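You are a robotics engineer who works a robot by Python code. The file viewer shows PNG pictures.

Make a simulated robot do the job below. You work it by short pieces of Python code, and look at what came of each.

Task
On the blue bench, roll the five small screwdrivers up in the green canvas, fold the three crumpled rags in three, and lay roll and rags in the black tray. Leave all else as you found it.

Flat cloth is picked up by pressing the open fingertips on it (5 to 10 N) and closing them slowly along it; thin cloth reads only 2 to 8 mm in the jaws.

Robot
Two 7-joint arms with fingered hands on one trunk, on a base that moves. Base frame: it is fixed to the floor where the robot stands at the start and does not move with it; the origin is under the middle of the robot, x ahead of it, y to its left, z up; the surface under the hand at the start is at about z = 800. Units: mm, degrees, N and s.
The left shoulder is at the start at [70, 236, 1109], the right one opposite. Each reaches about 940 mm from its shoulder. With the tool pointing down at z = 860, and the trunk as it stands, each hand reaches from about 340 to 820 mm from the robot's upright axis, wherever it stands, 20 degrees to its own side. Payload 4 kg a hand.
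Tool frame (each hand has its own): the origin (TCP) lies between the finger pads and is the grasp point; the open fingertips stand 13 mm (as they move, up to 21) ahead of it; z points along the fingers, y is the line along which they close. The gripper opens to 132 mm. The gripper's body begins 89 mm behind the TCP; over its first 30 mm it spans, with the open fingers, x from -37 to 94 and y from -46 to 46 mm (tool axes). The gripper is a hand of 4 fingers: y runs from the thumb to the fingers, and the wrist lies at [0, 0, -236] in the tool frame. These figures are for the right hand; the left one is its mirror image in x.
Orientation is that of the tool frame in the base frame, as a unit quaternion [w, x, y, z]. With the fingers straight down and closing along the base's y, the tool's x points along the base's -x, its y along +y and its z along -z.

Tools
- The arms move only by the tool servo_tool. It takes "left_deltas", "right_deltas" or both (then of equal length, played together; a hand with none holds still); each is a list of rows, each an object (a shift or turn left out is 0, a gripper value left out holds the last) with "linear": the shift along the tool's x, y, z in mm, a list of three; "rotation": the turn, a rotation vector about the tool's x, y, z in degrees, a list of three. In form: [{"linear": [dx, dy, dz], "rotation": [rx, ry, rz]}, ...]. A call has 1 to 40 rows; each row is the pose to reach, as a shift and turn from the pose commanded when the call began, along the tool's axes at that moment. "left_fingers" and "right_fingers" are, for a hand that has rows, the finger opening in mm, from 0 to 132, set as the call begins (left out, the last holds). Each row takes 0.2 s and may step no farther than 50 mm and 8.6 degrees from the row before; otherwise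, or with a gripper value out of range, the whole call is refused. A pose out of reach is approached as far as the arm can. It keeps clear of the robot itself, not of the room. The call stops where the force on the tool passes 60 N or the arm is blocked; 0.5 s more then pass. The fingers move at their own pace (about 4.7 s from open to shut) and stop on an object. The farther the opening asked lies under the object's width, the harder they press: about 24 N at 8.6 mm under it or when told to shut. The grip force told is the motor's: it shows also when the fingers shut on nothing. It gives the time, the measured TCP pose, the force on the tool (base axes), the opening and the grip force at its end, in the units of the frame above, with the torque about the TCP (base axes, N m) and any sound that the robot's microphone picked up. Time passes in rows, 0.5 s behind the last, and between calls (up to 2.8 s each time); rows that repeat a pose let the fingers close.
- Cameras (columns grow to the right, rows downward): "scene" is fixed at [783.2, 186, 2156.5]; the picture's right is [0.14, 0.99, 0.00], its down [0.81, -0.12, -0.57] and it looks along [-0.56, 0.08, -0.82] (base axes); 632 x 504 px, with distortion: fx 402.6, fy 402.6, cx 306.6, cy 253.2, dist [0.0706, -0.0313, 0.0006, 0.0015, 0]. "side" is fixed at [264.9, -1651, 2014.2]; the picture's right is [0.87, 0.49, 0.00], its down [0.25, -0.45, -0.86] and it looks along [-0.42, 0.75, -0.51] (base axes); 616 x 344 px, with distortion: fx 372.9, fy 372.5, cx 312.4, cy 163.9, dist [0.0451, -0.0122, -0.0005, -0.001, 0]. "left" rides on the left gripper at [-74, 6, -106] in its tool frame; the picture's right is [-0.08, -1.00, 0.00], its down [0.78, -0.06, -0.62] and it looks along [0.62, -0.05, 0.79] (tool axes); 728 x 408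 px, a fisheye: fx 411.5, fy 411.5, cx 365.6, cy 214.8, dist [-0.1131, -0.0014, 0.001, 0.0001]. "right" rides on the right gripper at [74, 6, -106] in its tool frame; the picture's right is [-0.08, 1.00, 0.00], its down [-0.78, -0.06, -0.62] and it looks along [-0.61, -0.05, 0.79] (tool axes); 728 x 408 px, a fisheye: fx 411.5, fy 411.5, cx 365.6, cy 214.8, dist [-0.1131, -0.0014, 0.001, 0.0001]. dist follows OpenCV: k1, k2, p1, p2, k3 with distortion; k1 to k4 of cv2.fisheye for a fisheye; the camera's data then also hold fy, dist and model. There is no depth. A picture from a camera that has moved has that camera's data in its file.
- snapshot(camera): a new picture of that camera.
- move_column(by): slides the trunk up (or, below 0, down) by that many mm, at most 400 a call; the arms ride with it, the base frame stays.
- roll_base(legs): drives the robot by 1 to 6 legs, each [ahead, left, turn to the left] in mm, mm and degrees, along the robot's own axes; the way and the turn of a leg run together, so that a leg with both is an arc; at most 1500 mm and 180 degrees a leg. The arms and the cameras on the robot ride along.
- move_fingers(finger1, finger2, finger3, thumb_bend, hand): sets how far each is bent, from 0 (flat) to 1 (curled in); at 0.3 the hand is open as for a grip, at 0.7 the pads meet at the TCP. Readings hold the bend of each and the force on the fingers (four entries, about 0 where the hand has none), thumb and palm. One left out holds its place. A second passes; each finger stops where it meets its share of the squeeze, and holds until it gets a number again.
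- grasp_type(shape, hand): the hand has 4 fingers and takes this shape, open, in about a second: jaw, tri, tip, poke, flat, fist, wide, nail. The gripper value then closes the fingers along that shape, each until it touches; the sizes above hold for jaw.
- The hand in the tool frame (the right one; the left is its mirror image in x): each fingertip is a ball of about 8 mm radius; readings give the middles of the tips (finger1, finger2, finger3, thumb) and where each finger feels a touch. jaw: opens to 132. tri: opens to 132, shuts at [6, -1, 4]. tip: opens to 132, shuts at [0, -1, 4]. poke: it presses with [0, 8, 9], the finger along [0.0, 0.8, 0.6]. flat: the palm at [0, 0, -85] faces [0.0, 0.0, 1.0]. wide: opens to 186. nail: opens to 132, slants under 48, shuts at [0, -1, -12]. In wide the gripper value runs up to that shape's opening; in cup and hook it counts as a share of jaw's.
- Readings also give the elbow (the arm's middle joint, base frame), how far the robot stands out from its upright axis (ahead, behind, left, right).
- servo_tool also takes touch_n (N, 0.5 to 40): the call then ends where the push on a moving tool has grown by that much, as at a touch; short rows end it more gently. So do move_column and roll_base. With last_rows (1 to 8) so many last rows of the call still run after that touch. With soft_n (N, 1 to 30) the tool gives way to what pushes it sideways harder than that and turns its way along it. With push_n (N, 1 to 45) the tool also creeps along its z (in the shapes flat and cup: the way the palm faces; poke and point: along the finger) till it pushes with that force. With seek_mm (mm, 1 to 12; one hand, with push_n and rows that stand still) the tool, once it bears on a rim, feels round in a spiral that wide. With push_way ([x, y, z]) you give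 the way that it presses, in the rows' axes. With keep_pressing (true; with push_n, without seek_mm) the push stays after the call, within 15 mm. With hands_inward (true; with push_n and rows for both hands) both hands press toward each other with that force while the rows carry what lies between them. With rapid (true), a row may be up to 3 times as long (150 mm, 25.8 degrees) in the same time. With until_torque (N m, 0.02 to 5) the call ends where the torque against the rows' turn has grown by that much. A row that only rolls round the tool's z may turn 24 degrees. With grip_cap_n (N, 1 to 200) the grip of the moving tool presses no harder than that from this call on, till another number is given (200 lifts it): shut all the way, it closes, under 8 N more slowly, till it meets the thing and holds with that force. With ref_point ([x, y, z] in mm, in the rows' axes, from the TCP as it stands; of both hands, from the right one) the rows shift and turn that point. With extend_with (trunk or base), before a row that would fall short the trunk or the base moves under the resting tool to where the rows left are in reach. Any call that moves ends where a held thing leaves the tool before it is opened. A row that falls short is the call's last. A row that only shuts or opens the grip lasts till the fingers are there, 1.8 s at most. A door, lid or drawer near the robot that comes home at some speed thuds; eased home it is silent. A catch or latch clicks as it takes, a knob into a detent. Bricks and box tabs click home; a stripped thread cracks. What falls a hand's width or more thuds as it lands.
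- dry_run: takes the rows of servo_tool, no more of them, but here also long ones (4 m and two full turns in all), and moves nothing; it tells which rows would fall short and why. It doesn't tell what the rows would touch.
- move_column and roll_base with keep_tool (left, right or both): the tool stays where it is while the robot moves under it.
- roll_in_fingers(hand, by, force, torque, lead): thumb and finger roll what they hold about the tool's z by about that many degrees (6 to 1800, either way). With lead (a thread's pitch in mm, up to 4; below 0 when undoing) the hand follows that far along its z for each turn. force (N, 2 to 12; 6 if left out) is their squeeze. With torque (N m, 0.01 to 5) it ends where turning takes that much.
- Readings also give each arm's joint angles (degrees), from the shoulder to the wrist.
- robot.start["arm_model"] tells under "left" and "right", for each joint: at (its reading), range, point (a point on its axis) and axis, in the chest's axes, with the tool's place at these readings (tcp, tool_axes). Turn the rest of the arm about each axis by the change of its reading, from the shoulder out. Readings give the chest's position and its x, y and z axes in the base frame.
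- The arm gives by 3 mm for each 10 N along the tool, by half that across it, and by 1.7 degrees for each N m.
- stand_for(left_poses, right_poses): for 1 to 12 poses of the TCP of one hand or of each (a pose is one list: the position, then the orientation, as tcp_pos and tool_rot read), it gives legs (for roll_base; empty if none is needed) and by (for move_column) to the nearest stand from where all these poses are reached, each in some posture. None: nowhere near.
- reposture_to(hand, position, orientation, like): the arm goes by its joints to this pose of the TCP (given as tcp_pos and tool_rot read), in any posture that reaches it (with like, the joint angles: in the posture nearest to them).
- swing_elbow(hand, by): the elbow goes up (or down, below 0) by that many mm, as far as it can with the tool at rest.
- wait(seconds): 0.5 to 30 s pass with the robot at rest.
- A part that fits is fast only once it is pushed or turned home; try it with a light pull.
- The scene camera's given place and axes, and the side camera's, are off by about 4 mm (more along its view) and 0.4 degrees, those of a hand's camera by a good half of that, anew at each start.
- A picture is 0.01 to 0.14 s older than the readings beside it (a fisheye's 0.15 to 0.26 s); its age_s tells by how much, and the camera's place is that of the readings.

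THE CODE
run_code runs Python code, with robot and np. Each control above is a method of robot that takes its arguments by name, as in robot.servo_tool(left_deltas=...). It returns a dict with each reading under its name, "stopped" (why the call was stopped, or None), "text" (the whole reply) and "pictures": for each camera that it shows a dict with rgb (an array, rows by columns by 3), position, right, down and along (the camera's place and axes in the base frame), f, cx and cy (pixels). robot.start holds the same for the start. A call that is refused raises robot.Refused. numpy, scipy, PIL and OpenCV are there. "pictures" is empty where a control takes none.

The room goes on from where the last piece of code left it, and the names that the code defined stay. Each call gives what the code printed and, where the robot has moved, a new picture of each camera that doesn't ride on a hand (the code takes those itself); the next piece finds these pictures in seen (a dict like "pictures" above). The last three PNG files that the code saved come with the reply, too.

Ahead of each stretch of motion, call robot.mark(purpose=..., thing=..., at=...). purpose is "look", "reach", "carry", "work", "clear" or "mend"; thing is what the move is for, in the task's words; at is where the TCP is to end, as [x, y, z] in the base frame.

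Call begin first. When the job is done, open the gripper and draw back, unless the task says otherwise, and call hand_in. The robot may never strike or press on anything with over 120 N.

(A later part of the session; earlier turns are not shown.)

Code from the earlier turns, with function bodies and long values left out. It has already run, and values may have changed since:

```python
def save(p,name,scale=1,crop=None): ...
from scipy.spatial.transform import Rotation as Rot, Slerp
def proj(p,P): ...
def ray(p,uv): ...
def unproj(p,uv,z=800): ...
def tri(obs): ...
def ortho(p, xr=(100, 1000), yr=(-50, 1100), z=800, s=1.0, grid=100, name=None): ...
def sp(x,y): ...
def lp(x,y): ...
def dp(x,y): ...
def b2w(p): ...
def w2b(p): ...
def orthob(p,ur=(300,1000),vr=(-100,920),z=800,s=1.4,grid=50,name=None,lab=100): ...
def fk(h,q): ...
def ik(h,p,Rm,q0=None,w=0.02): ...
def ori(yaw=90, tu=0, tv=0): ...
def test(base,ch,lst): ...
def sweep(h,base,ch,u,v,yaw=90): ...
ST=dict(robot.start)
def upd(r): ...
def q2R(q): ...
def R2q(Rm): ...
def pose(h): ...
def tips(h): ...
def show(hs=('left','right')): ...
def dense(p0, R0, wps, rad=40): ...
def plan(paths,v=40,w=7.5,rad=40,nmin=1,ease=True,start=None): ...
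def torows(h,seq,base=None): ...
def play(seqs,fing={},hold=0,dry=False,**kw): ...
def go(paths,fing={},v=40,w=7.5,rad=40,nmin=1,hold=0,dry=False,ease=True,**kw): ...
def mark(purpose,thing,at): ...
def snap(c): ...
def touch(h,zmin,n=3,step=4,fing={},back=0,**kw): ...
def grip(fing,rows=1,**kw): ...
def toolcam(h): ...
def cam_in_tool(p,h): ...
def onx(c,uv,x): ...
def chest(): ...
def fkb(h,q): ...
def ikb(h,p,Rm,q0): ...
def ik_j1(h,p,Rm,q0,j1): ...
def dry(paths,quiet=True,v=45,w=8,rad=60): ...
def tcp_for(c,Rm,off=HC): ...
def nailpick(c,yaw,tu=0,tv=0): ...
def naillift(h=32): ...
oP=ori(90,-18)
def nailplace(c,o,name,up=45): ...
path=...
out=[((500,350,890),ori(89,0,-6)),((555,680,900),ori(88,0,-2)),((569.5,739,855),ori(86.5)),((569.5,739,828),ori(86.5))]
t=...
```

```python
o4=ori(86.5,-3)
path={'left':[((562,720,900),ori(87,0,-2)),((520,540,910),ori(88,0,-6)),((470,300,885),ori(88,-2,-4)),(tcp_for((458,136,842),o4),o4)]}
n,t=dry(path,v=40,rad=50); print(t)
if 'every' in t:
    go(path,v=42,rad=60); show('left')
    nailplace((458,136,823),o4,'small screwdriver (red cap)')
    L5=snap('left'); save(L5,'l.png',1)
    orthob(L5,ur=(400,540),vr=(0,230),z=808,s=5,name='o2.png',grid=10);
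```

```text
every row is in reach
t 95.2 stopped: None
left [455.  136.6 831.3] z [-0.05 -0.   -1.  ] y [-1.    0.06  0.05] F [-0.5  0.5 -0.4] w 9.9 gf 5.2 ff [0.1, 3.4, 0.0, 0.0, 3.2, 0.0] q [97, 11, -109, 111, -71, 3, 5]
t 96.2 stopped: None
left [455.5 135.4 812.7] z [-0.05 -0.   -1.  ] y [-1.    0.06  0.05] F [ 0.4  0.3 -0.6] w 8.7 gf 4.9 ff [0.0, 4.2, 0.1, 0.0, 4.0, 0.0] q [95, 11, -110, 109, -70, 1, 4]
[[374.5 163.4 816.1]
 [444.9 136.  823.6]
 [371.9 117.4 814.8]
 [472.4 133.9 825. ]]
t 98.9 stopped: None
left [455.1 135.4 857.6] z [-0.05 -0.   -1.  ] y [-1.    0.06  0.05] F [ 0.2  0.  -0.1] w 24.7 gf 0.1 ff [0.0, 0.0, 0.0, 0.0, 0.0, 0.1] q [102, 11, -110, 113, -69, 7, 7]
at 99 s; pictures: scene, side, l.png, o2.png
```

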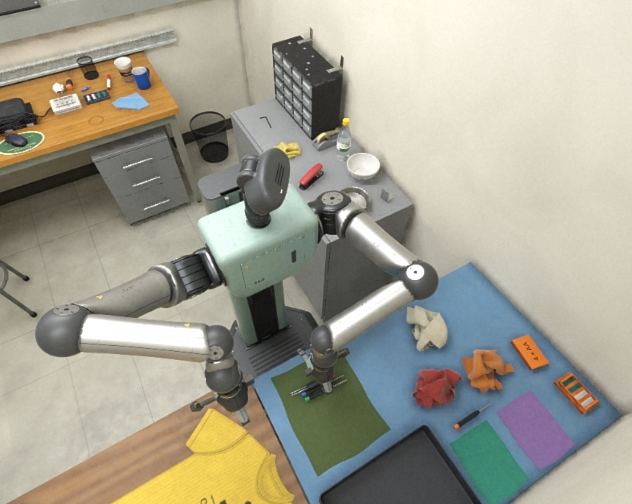

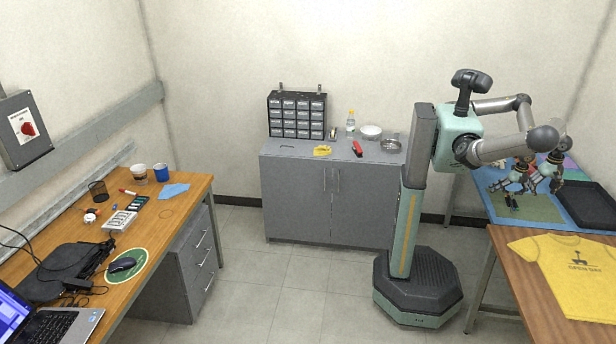

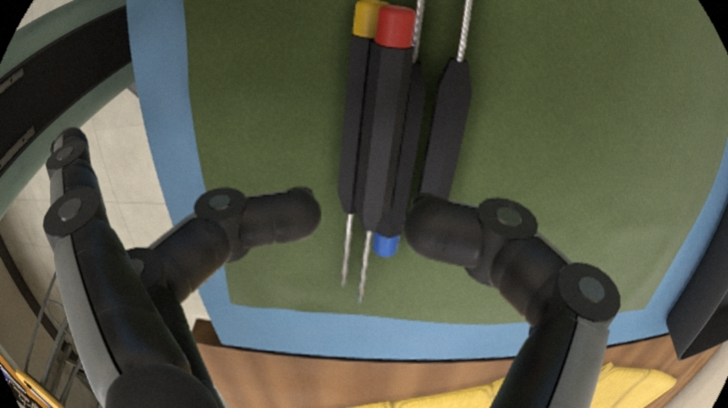

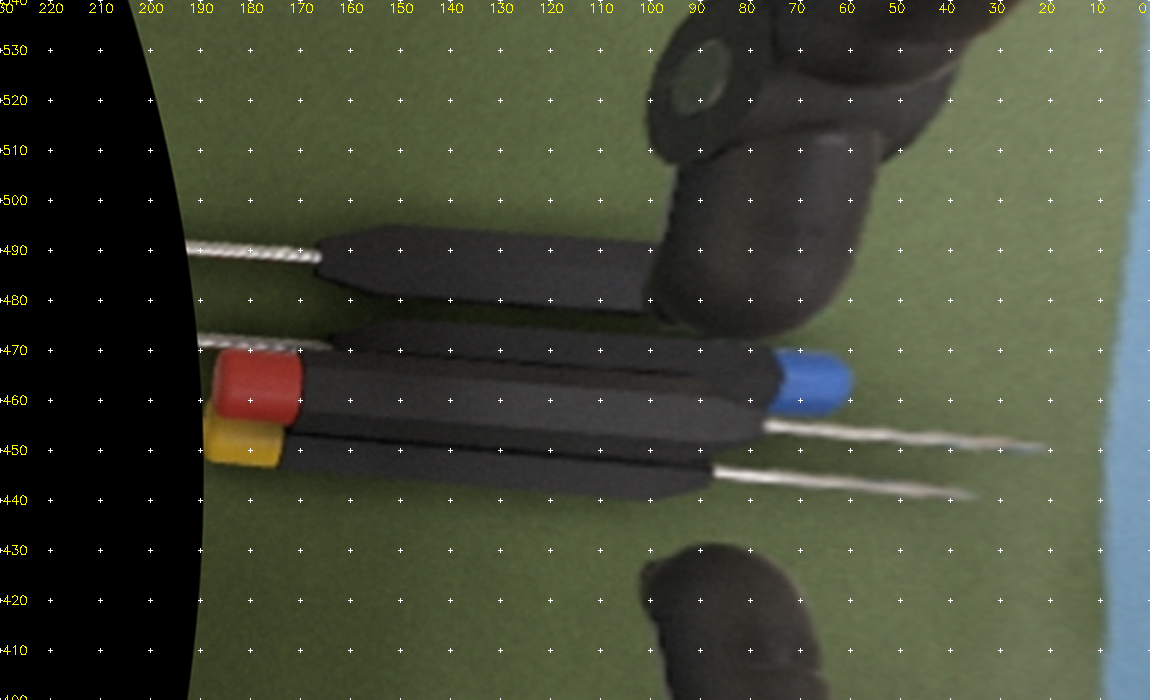

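```python
for dz in (0,-50,-100):
  for tu in (0,4):
    d=np.array([0,0,dz]);A=np.array
    out=[(A((560,300,900))-d,ori(170)),(A((750,470,900))-d,ori(262,tu+6)),(A((775,480,830))-d,ori(270,tu)),(A((775,480,797))-d,ori(270,tu))]
    print(dz,tu,dry({'left':out},rad=50))
```

```text
0 0 (25, 'left hand would fall short: row 24, 25 (row 24: joint 3 at its end (1 is at the shoulder); short by 23.0 mm and 184.0 degrees; another posture of the arm reaches the last pose; with extend_with the robot looks for a place from which the rows are in reach)')
0 4 (25, 'left hand would fall short: row 24, 25 (row 24: joint 3 at its end (1 is at the shoulder); short by 23.0 mm and 184.0 degrees; another posture of the arm reaches the last pose; with extend_with the robot looks for a place from which the rows are in reach)')
-50 0 (25, 'left hand would fall short: row 24, 25 (row 24: joint 3 at its end (1 is at the shoulder); short by 25.0 mm and 194.0 degrees; another posture of the arm reaches the last pose; with extend_with the robot looks for a place from which the rows are in reach)')
-50 4 (25, 'left hand would fall short: row 24, 25 (row 24: joint 3 at its end (1 is at the shoulder); short by 23.0 mm and 184.0 degrees; another posture of the arm reaches the last pose; with extend_with the robot looks for a place from which the rows are in reach)')
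-100 0 (25, 'left hand would fall short: row 24, 25 (row 24: joint 3 at its end (1 is at the shoulder); short by 27.0 mm and 217.0 degrees; another posture of the arm reaches the last pose; with extend_with the robot looks for a place from which the rows are in reach)')
-100 4 (25, 'left hand would fall short: row 24, 25 (row 24: joint 3 at its end (1 is at the shoulder); short by 26.0 mm and 209.0 degrees; another posture of the arm reaches the last pose; with extend_with the robot looks for a place from which the rows are in reach)')
at 99 s; pictures: scene, side
```

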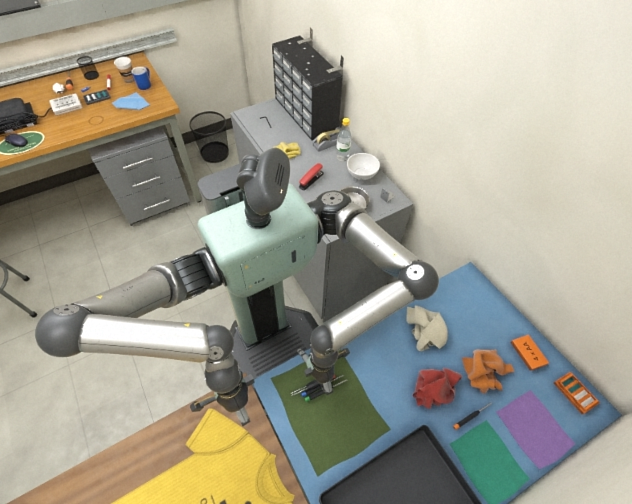

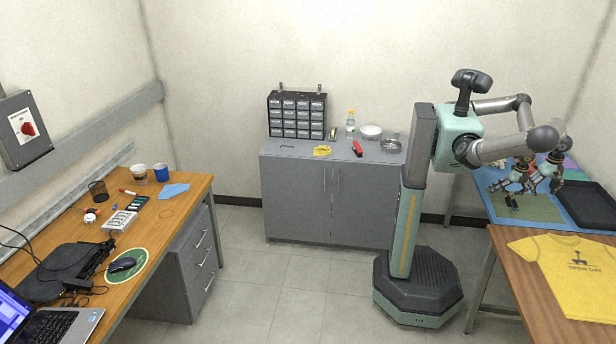

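```python
def torows(h,seq,base=None):
    p0,R0=base if base is not None else pose(h); rows=[]; last=np.zeros(3)
    for p,Rm in seq:
        r=np.degrees(Rot.from_matrix(R0.T@Rm).as_rotvec()); n=np.linalg.norm(r)
        if n>90:
            r2=r-360*r/n
            if np.linalg.norm(r2-last)<np.linalg.norm(r-last): r=r2
        last=r; rows.append({'linear':[float(x) for x in R0.T@(p-p0)],'rotation':[float(x) for x in r]})
    return rows
A=np.array
for dz in (0,-50,-100):
  for tu in (0,4):
    d=np.array([0,0,dz])
    out=[(A((560,300,900))-d,ori(170)),(A((750,470,900))-d,ori(262,tu+6)),(A((775,480,830))-d,ori(270,tu)),(A((775,480,797))-d,ori(270,tu))]
    print(dz,tu,dry({'left':out},rad=50))
```

```text
0 0 (25, 'left hand would fall short: row 25 (row 25: joint 3 at its end (1 is at the shoulder); short by 11.0 mm and 1.0 degrees; another posture of the arm reaches the last pose; with extend_with the robot looks for a place from which the rows are in reach)')
0 4 (25, 'every row is in reach')
-50 0 (25, 'every row is in reach')
-50 4 (25, 'every row is in reach')
-100 0 (25, 'every row is in reach')
-100 4 (25, 'every row is in reach')
at 99 s; pictures: scene, side
```

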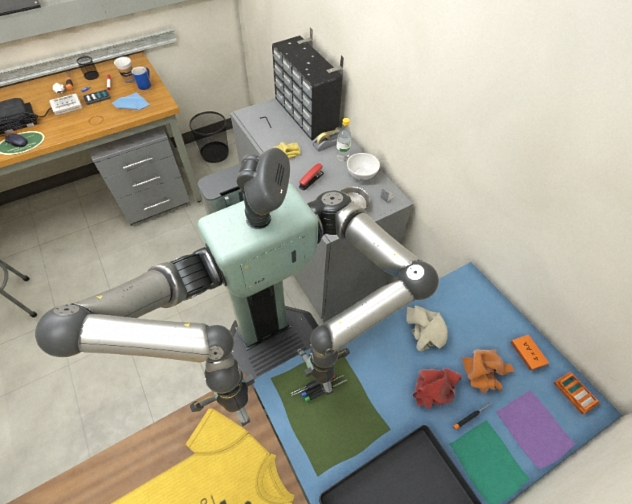

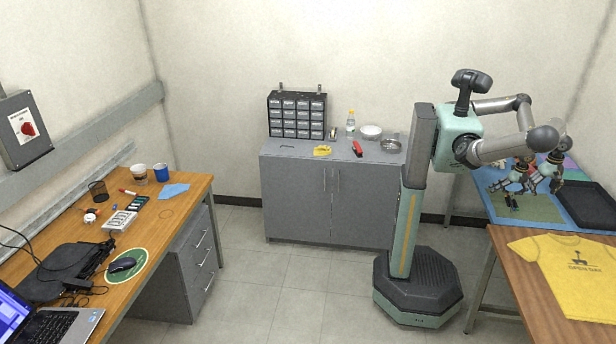

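```python
mark('reach','small screwdriver (orange cap)',(775,480,797))
out=[((560,300,905),ori(170)),((750,465,915),ori(260,6)),((776,480,893),ori(270,1))]
n,t=dry({'left':out},rad=50); print(t)
go({'left':out},rad=60,v=42,w=8.2); show('left')
upd(robot.move_column(by=-60)); show()
L5=snap('left'); save(L5,'l.png',1)
orthob(L5,ur=(690,880),vr=(380,600),z=806,s=4,name='o2.png',grid=10);
```

```text
every row is in reach
t 105.1 stopped: None
left [775.3 480.9 893.8] z [ 0.01  0.01 -1.  ] y [ 1.   -0.    0.01] F [ 0.4 -0.5 -0.3] w 24.7 gf 0.0 ff [0.0, 0.1, 0.1, 0.1, 0.0, 0.1] q [95, 11, -140, 20, -74, 47, 104]
t 106.4 stopped: None
left [775.1 480.7 834.5] z [ 0.01  0.01 -1.  ] y [ 1.   -0.    0.01] F [-0.4  0.1 -0.4] w 24.7 gf 0.1 ff [0.0, 0.0, 0.0, 0.1, 0.1, 0.0] q [95, 11, -140, 20, -74, 47, 104]
right [ 459.5 -121.8 1001. ] z [ 0.  0. -1.] y [-1.  0. -0.] F [ 0.   0.1 -0.9] w 60.0 gf 0.1 ff [0.0, 0.0, 0.0, 0.0, 0.1, 0.1] q [150, 48, -130, 131, -73, 33, -16]
at 106 s; pictures: scene, side, l.png, o2.png
```

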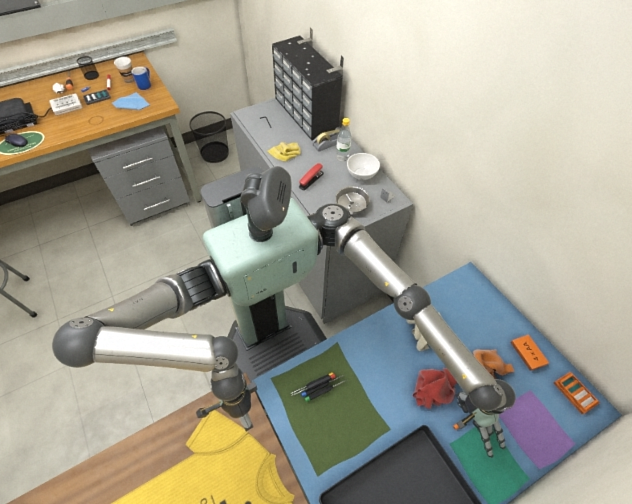

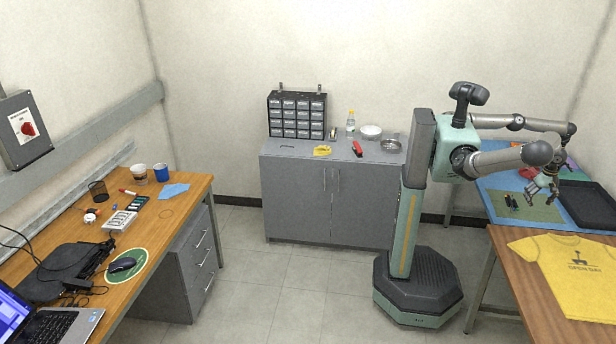

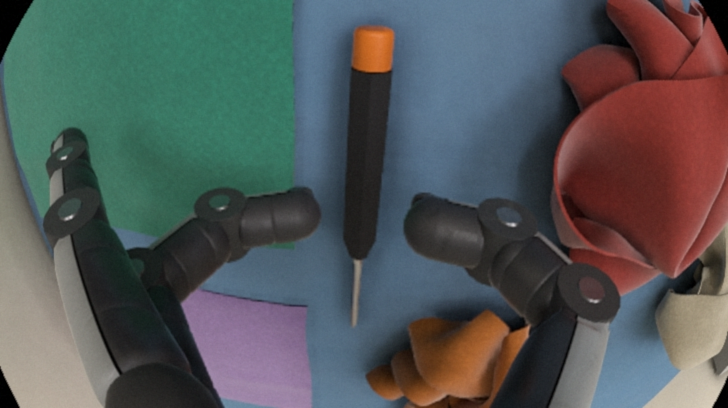

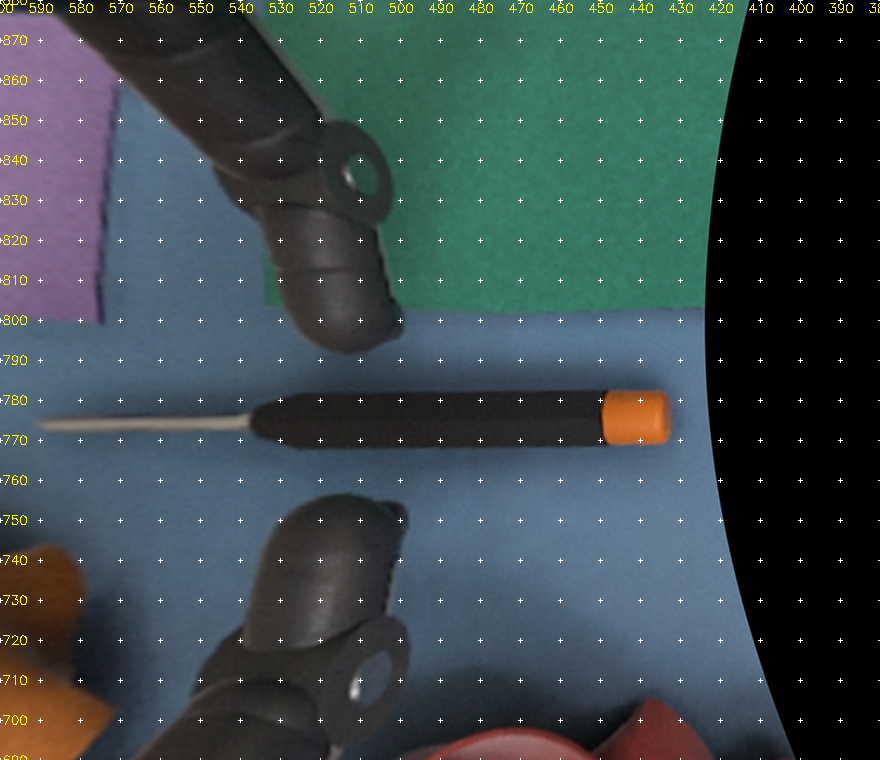

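```python
nailpick((775.3,485),270.6,tu=0.5)
if 9<ST['left_gripper_width']<16:
    mark('carry','small screwdriver (orange cap)',(477,136,815)); naillift()
save(snap('left'),'l.png',1)
```

```text
STOP: stopped in row 4 (left hand): the force on the tool changed by as much as was asked; the commanded pose now lies on the row's line, as far along as the tool got
t 108.5 stopped: stopped in row 4 (left hand): the force on the tool changed by as much as was asked; the commanded pose now lies on the row's line, as far along as the tool got
left [776.5 484.2 797.3] z [ 0.01  0.   -1.  ] y [1.   0.01 0.01] F [0.4 0.3 0. ] w 24.3 gf 0.1 ff [0.0, 0.1, 0.0, 0.0, 0.6, 0.1] q [92, 11, -144, 21, -66, 50, 111]
t 110.5 stopped: None
left [780.7 484.4 798.7] z [ 0.03 -0.   -1.  ] y [1.   0.01 0.03] F [ 1.7 -0.4  5.3] w 10.6 gf 4.9 ff [0.0, 4.3, 0.1, 0.1, 3.9, 0.1] q [92, 12, -142, 21, -66, 48, 111]
[[-23.1, 97.7, -7.7], [-0.4, 12.0, -11.2], [23.5, 97.3, -7.1], [0.0, -16.1, -12.1]] [None, [0.5, 6.1, -10.7], None, [-0.4, -9.5, -10.4]]
t 111.9 stopped: None
left [777.4 484.6 828.3] z [ 0.01 -0.   -1.  ] y [1.   0.01 0.01] F [ 0.2 -0.2 -0.6] w 10.3 gf 4.6 ff [0.0, 4.4, 0.0, 0.1, 4.1, 0.0] q [95, 12, -144, 23, -68, 50, 110]
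[[-23.0, 83.4, 1.4], [-0.4, 12.0, -11.2], [22.6, 89.6, -1.9], [0.0, -16.1, -12.1]] [None, [0.9, 6.4, -10.8], None, [0.1, -9.4, -9.9]]
at 112 s; pictures: scene, side, l.png
```

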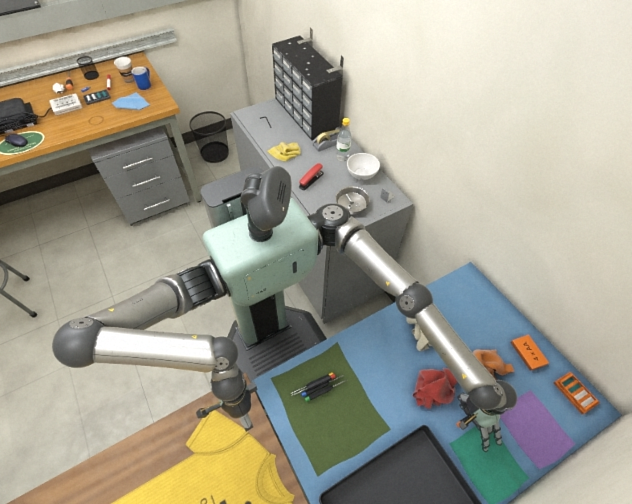

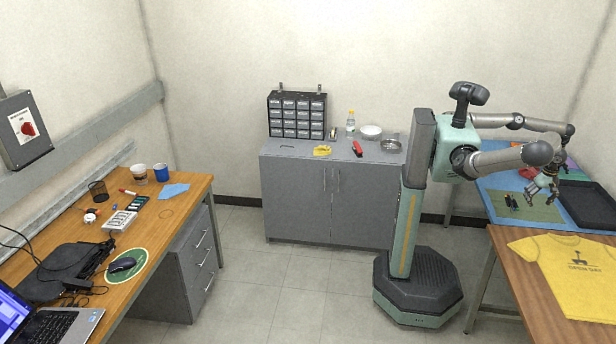

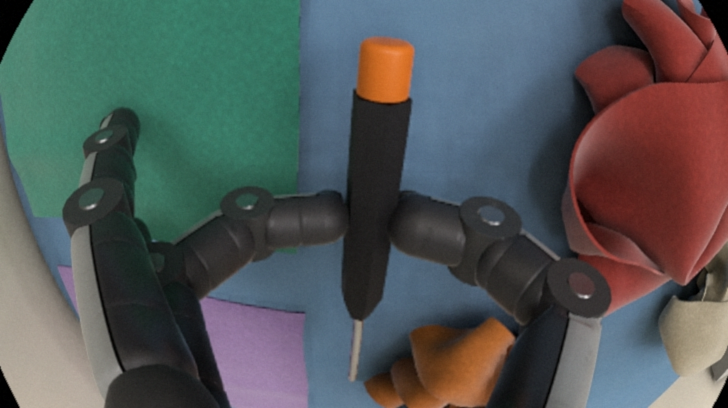

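```python
o5=ori(86.5,-20)
path={'left':[((762,478,905),ori(262,5)),((570,300,905),ori(165)),(tcp_for((479,140,862),o5),ori(92,-17)),(tcp_for((478,134,845),o5),o5)]}
n,t=dry(path,v=40,rad=50); print(n,t)
if 'every' in t:
    go(path,v=42,rad=60,w=8.2); show('left')
    nailplace((478,134,828),o5,'small screwdriver (orange cap)',up=60)
    L5=snap('left'); save(L5,'l.png',2)
    orthob(L5,ur=(400,540),vr=(0,230),z=812,s=5,name='o2.png',grid=10);
```

```text
25 every row is in reach
t 117.6 stopped: None
left [469.8 133.1 834.4] z [-0.34 -0.   -0.94] y [-0.94  0.06  0.34] F [ 0.1 -0.  -0.7] w 10.3 gf 4.7 ff [0.0, 4.3, 0.1, 0.1, 4.0, 0.0] q [113, 6, -122, 99, -56, 38, -1]
t 119.4 stopped: None
left [474.4 135.  818.9] z [-0.34 -0.   -0.94] y [-0.94  0.06  0.34] F [ 0.5 -0.1 -0.7] w 10.3 gf 4.9 ff [0.0, 4.2, 0.1, 0.0, 4.1, 0.0] q [111, 5, -124, 98, -56, 37, -2]
[[397.  163.1 845.5]
 [467.  136.1 833.5]
 [389.7 117.9 851.7]
 [493.6 134.  824.8]]
t 122.1 stopped: None
left [474.3 134.4 878.6] z [-0.34 -0.   -0.94] y [-0.94  0.06  0.34] F [ 0.   0.3 -0.5] w 23.6 gf 0.1 ff [0.0, 0.0, 0.0, 0.0, 0.1, 0.0] q [117, 7, -120, 100, -59, 42, -2]
at 122 s; pictures: scene, side, l.png, o2.png
```

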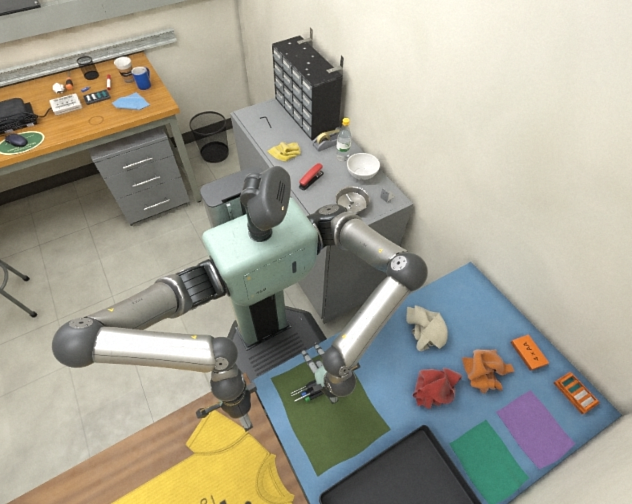

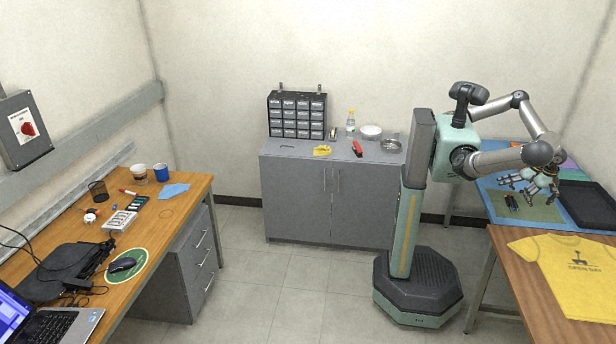

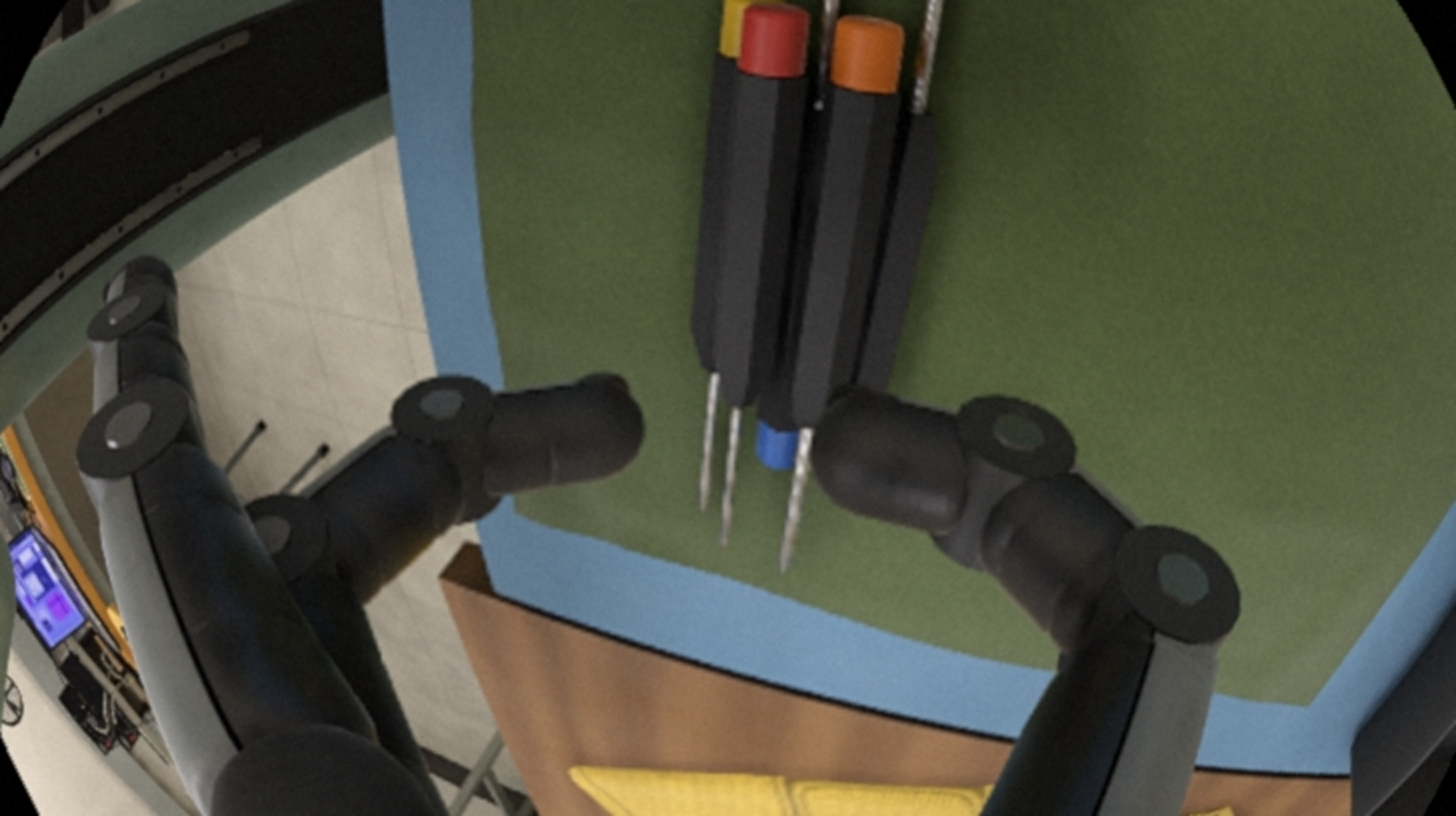

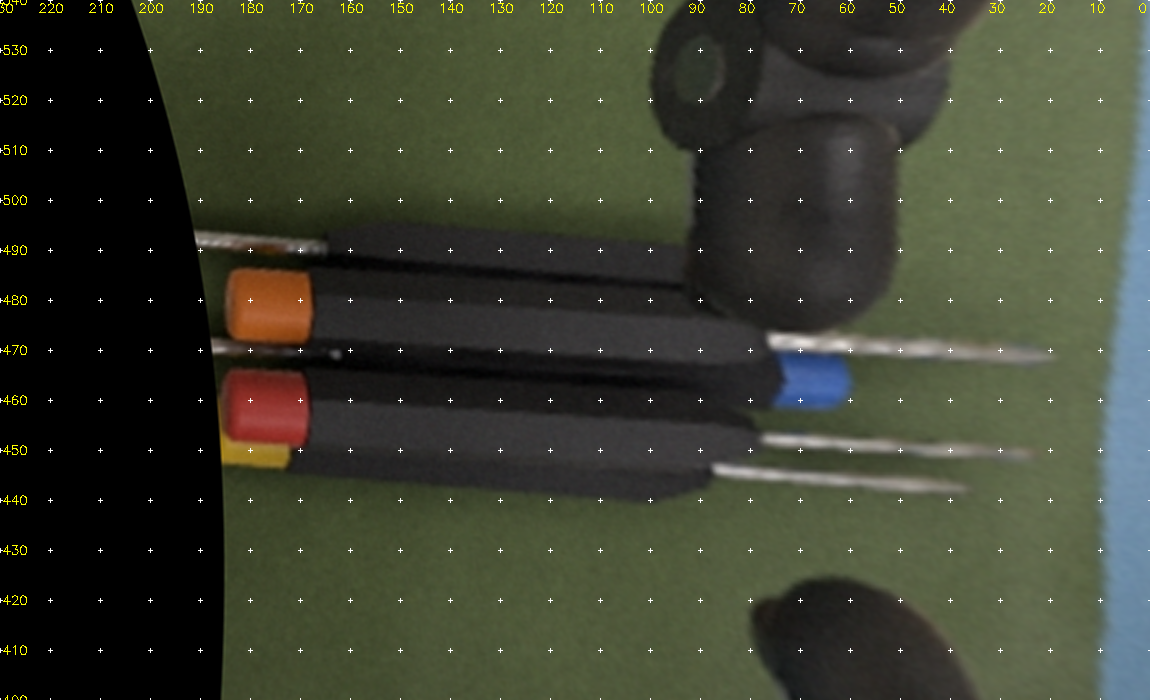

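```python
mark('reach','green canvas',(397,208,815))
upd(robot.grasp_type(shape='jaw',hand='left'))
path={'left':[((430,180,880),ori(90,-8)),((397,208,845),ori(90))],'right':[((420,-10,930),ori(90)),((395,42,845),ori(90))]}
n,t=dry(path); print(n,t)
if 'every' in t:
    go(path,fing={'left':34,'right':34},nmin=16,grip_cap_n=200); show()
    L5=snap('left'); R5=snap('right'); save(L5,'l.png',1); 
    a=orthob(L5,ur=(330,520),vr=(100,300),z=800,s=3.5,grid=10*2);b=orthob(R5,ur=(330,520),vr=(-50,150),z=800,s=3.5,grid=20); save(np.hstack([a,b]),'o2.png')
```

```text
6 every row is in reach
t 126.9 stopped: None
left [397.2 209.7 845.5] z [-0.01  0.   -1.  ] y [-1.    0.    0.01] F [ 0.  -0.2  0. ] w 33.4 gf 0.1 ff [0.0, 0.1, 0.0, 0.1, 0.1, 0.1] q [120, 19, -119, 136, -58, 8, 22]
right [394.5  42.6 844.9] z [ 0. -0. -1.] y [-1.  0. -0.] F [ 0.   0.1 -0.8] w 33.8 gf 0.1 ff [0.0, 0.1, 0.0, 0.1, 0.1, 0.1] q [123, 19, -122, 138, -55, 7, 22]
at 127 s; pictures: scene, side, l.png, o2.png
```

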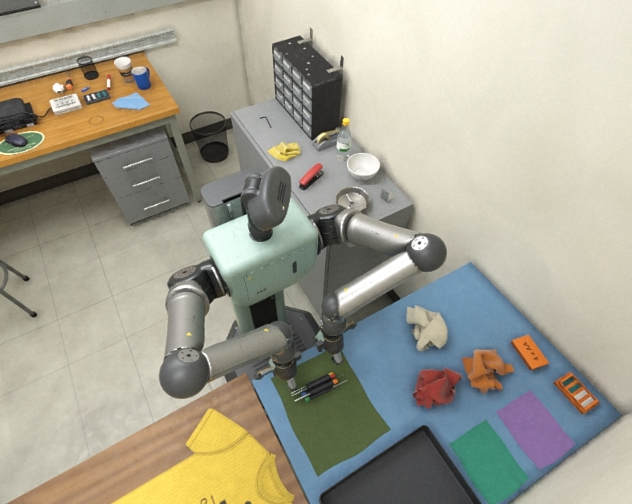

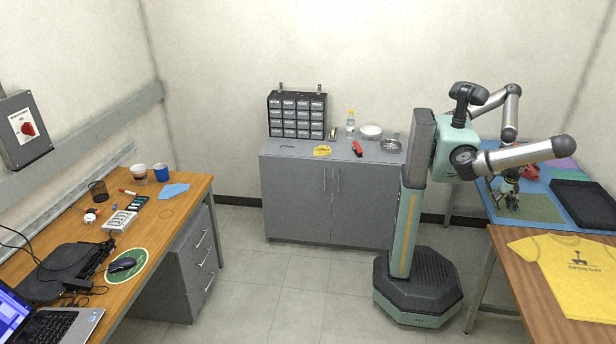

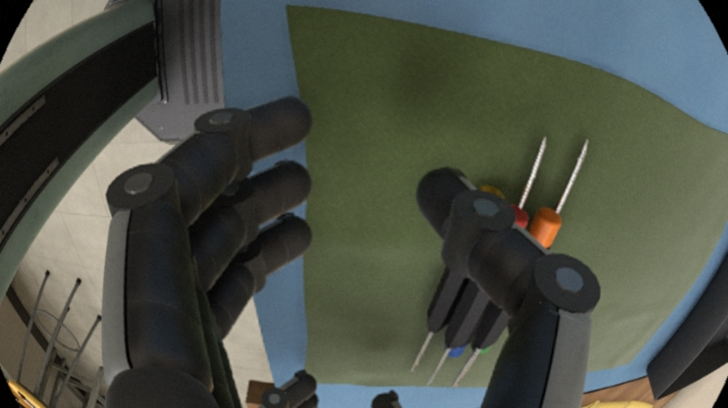

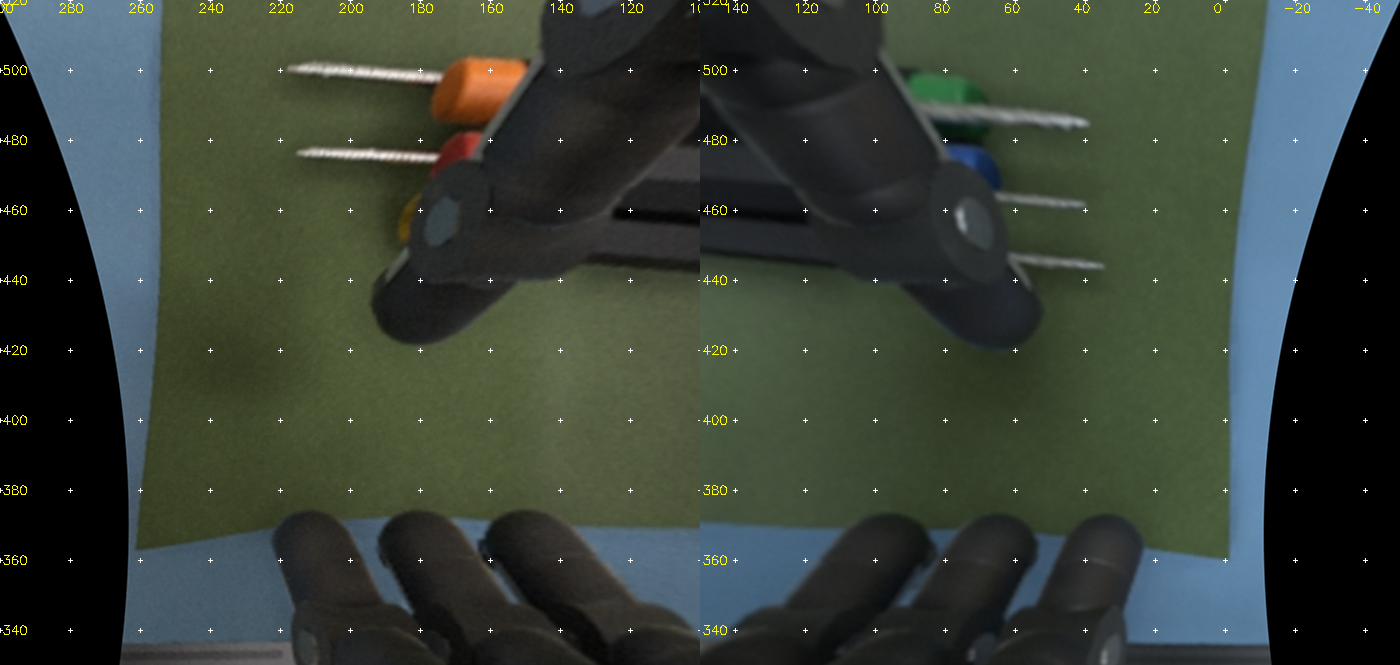

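```python
go({'left':[((399.5,210,816),ori(90))],'right':[((395,42,816),ori(90))]},v=20)
def still(hs,rows,**kw):
    a={h+'_deltas':[{'linear':[0,0,0],'rotation':[0,0,0]}]*rows for h in hs}
    r=upd(robot.servo_tool(**a,**kw))
    if r.get('stopped'): print('STOP:',r['stopped'])
    return r
still(('left','right'),4,push_n=7); show(); print(ST.get('left_touch'),ST.get('right_touch'))
grip({'left':0,'right':0},rows=9,push_n=7,grip_cap_n=16); show(); print(ST.get('left_touch'),ST.get('right_touch'))
L5=snap('left'); R5=snap('right'); save(L5,'l.png',2); save(R5,'r.png',2)
```

```text
t 129.3 stopped: None
left [399.8 209.8 814.4] z [ 0. -0. -1.] y [-1.  0. -0.] F [-0.8  0.3  7.6] w 35.0 gf 0.0 ff [0.1, 0.0, 0.1, 0.0, 0.1, 0.0] q [116, 17, -122, 134, -56, 3, 20]
right [394.6  42.  817.3] z [-0.  0. -1.] y [-1. -0.  0.] F [-1.5 -1.3  8.5] w 33.8 gf 0.1 ff [0.1, 0.0, 0.1, 0.0, 0.0, 0.0] q [118, 18, -124, 136, -54, 3, 21]
[None, [-0.4, 5.8, -10.9], None, [0.0, -9.3, -9.4]] None
STOP: stopped in row 1 (right hand): the held thing left the tool; the commanded pose is now the measured one
t 132.1 stopped: stopped in row 1 (right hand): the held thing left the tool; the commanded pose is now the measured one
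left [400.3 209.7 814.3] z [ 0. -0. -1.] y [-1.  0. -0.] F [ 0.6 -0.6  1.5] w 1.1 gf 16.1 ff [0.0, 0.0, 0.0, 0.1, 0.1, 0.0] q [116, 17, -122, 134, -56, 2, 21]
right [395.   42.  816.8] z [-0.  0. -1.] y [-1. -0.  0.] F [-0.9 -0.4  4.7] w 0.0 gf 0.1 ff [0.0, 0.1, 0.1, 0.1, 0.0, 0.1] q [118, 18, -124, 136, -54, 2, 21]
[None, [-0.4, 5.8, -10.9], None, [0.0, -9.3, -9.4]] None
at 132 s; pictures: scene, side, l.png, r.png
```

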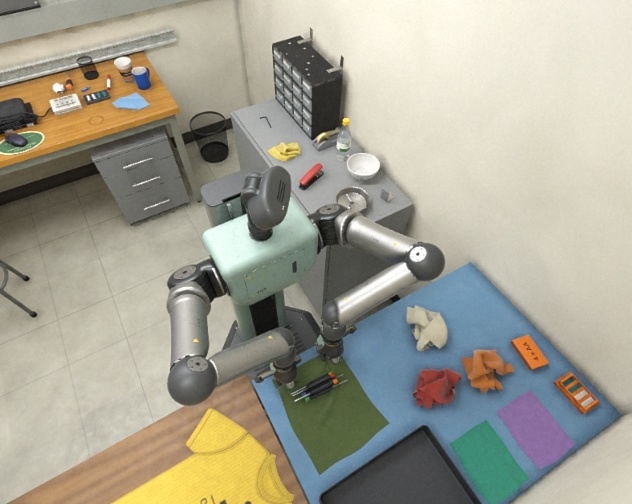

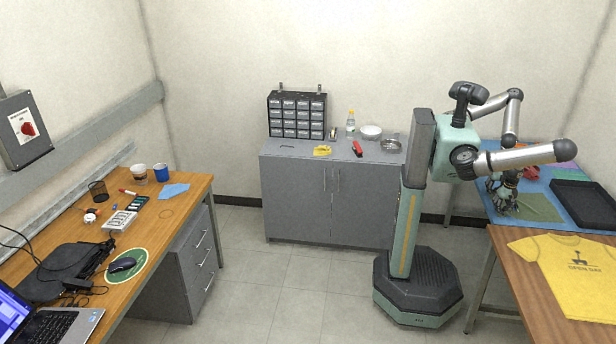

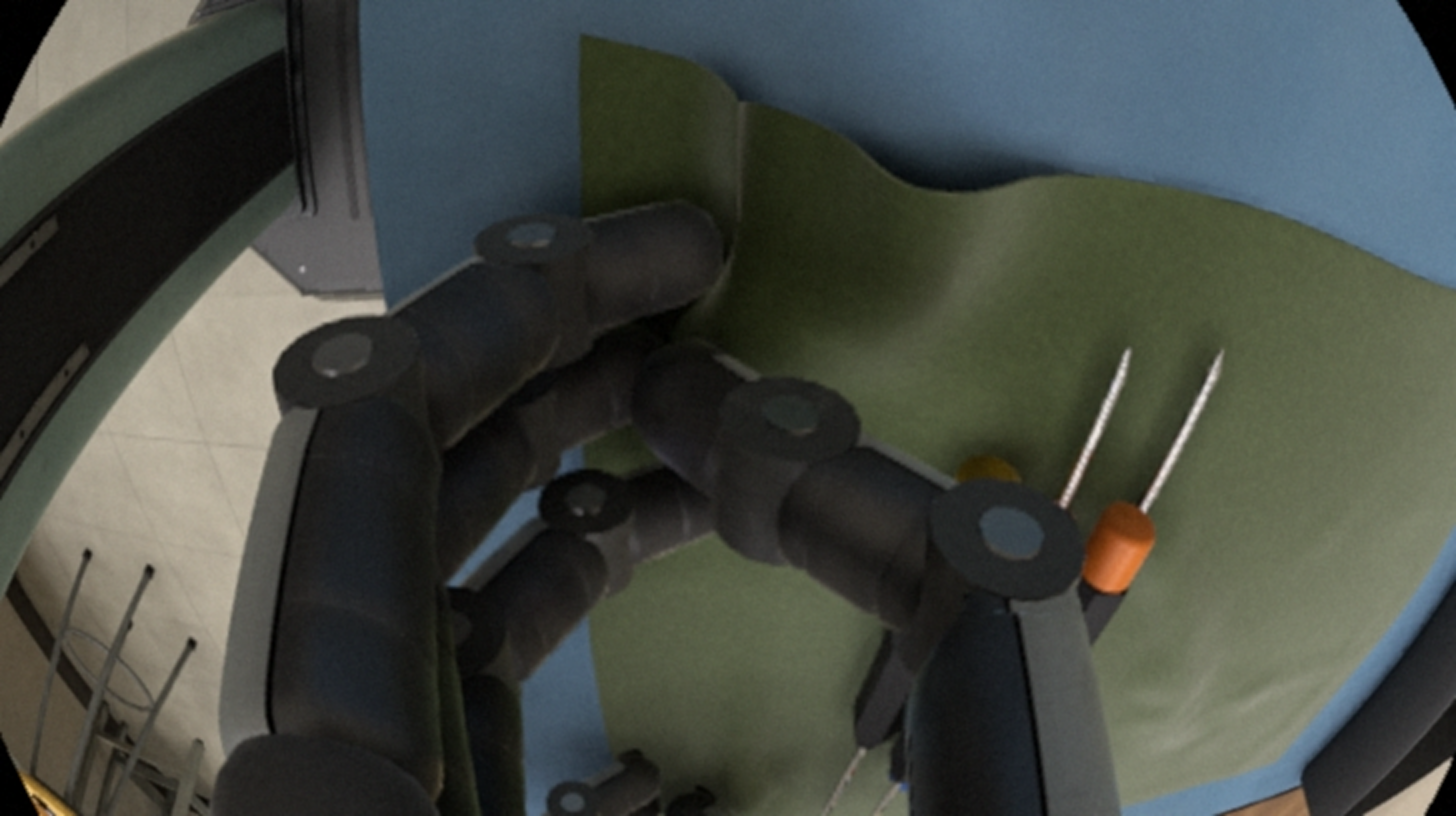

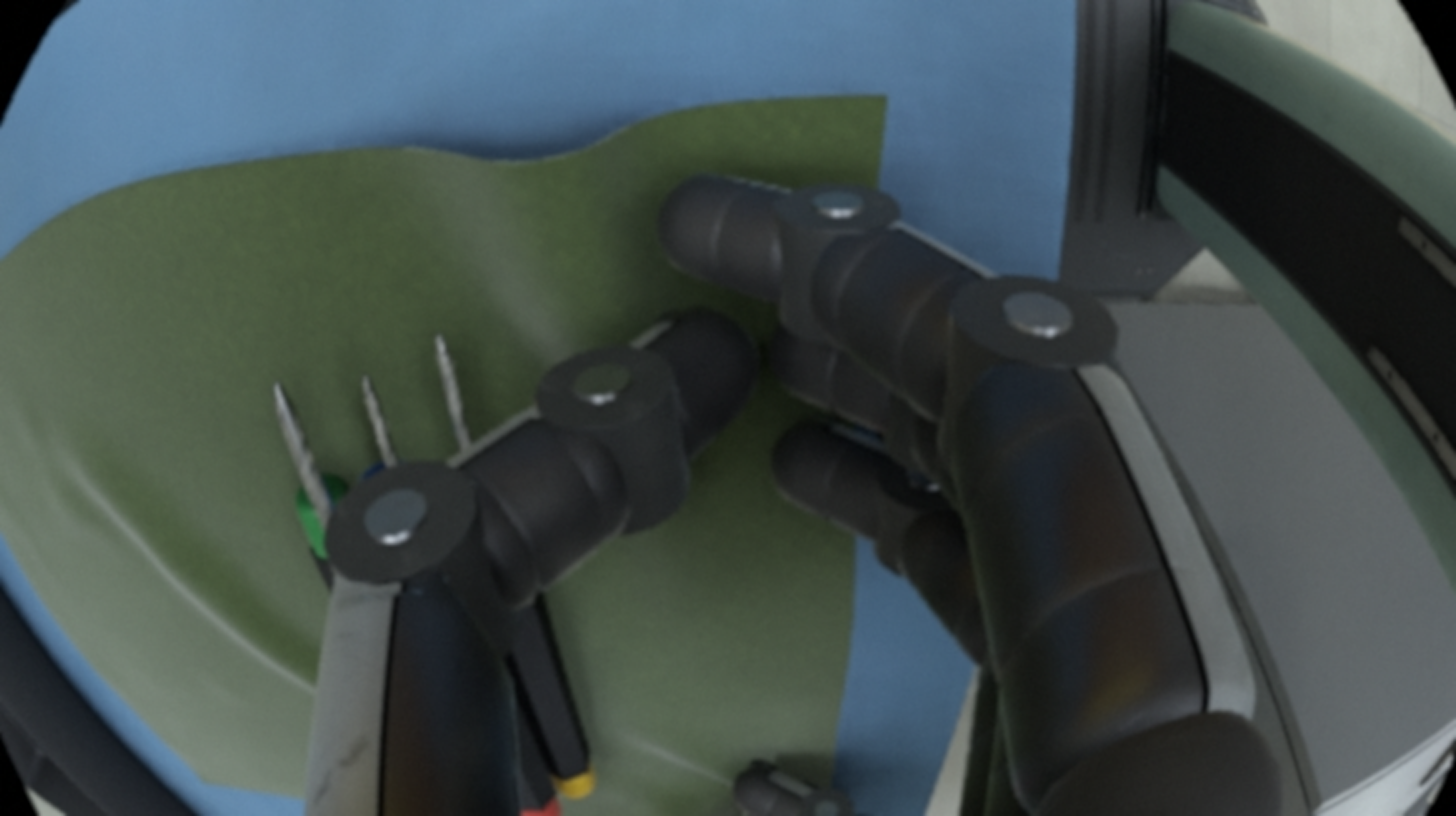

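```python
print(ST['text'])
a=orthob(L5,ur=(330,520),vr=(100,300),z=800,s=3.5,grid=10*2);b=orthob(R5,ur=(330,520),vr=(-50,150),z=800,s=3.5,grid=20); save(np.hstack([a,b]),'o2.png')
g=lambda im,k=0.55:(255*(im/255.)**k).astype(np.uint8)
save(g(L5['rgb']),'l.png',5,(240,10,520,300)); orthob(seen['scene'],ur=(320,720),vr=(-80,320),s=2.5,name='o1.png');
```

```text
clock: 132.1
left_tcp_pos: [297.4, 340.3, 814.3]
left_tool_rot: [-0.001, 0.825, -0.566, 0.002]
left_force: [0.8, -0.3, 1.5]
left_moment: [-0.02, 0.0, 0.01]
left_gripper_width: 1.1
left_gripper_force: 16.1
left_shape: jaw
left_bend: [0.7, 0.65, 0.73, 0.73]
left_finger forces: [0.0, 0.0, 0.0, 0.1, 0.1, 0.0]
left_fingertips: [[-23.1, 9.6, 2.7], [0.0, 16.7, 4.9], [23.0, 3.0, 1.8], [-0.2, 5.8, -1.8]]
left_joint angles: [116.4, 17.1, -122.2, 134.3, -55.8, 2.4, 20.6]
left_elbow: [249.0, 571.9, 1285.9]
right_tcp_pos: [353.1, 182.0, 816.8]
right_tool_rot: [0.001, 0.826, -0.564, -0.001]
right_force: [-0.7, -0.7, 4.7]
right_moment: [0.03, 0.1, 0.04]
right_gripper_width: 0.0
right_gripper_force: 0.1
right_shape: jaw
right_bend: [0.73, 0.67, 0.67, 0.7]
right_finger forces: [0.0, 0.1, 0.1, 0.1, 0.0, 0.1]
right_fingertips: [[23.5, -0.9, 5.9], [-0.1, 13.0, 4.9], [-23.2, 13.7, 5.1], [-0.1, -5.2, 3.6]]
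right_joint angles: [118.4, 17.6, -124.0, 136.0, -54.2, 2.5, 20.9]
right_elbow: [472.0, -15.9, 1294.9]
left joints allow a turn about the tool's z of: [190.0, -150.0]
right joints allow a turn about the tool's z of: [150.0, -190.0]
trunk travel left (down, up): [-628.0, 312.0]
robot x, y, heading: [4.1, 142.5, 21.2]
stands out: [460.0, 290.0, 390.0, 400.0]
chest position: [9.2, 143.4, 1149.3]
chest axes: [[0.9322, 0.362, -0.0028], [-0.362, 0.9322, 0.0001], [0.0026, 0.001, 1.0]]
stopped in row 1 (right hand): the held thing left the tool; the commanded pose is now the measured one
at 132 s; pictures: o2.png, l.png, o1.png
```

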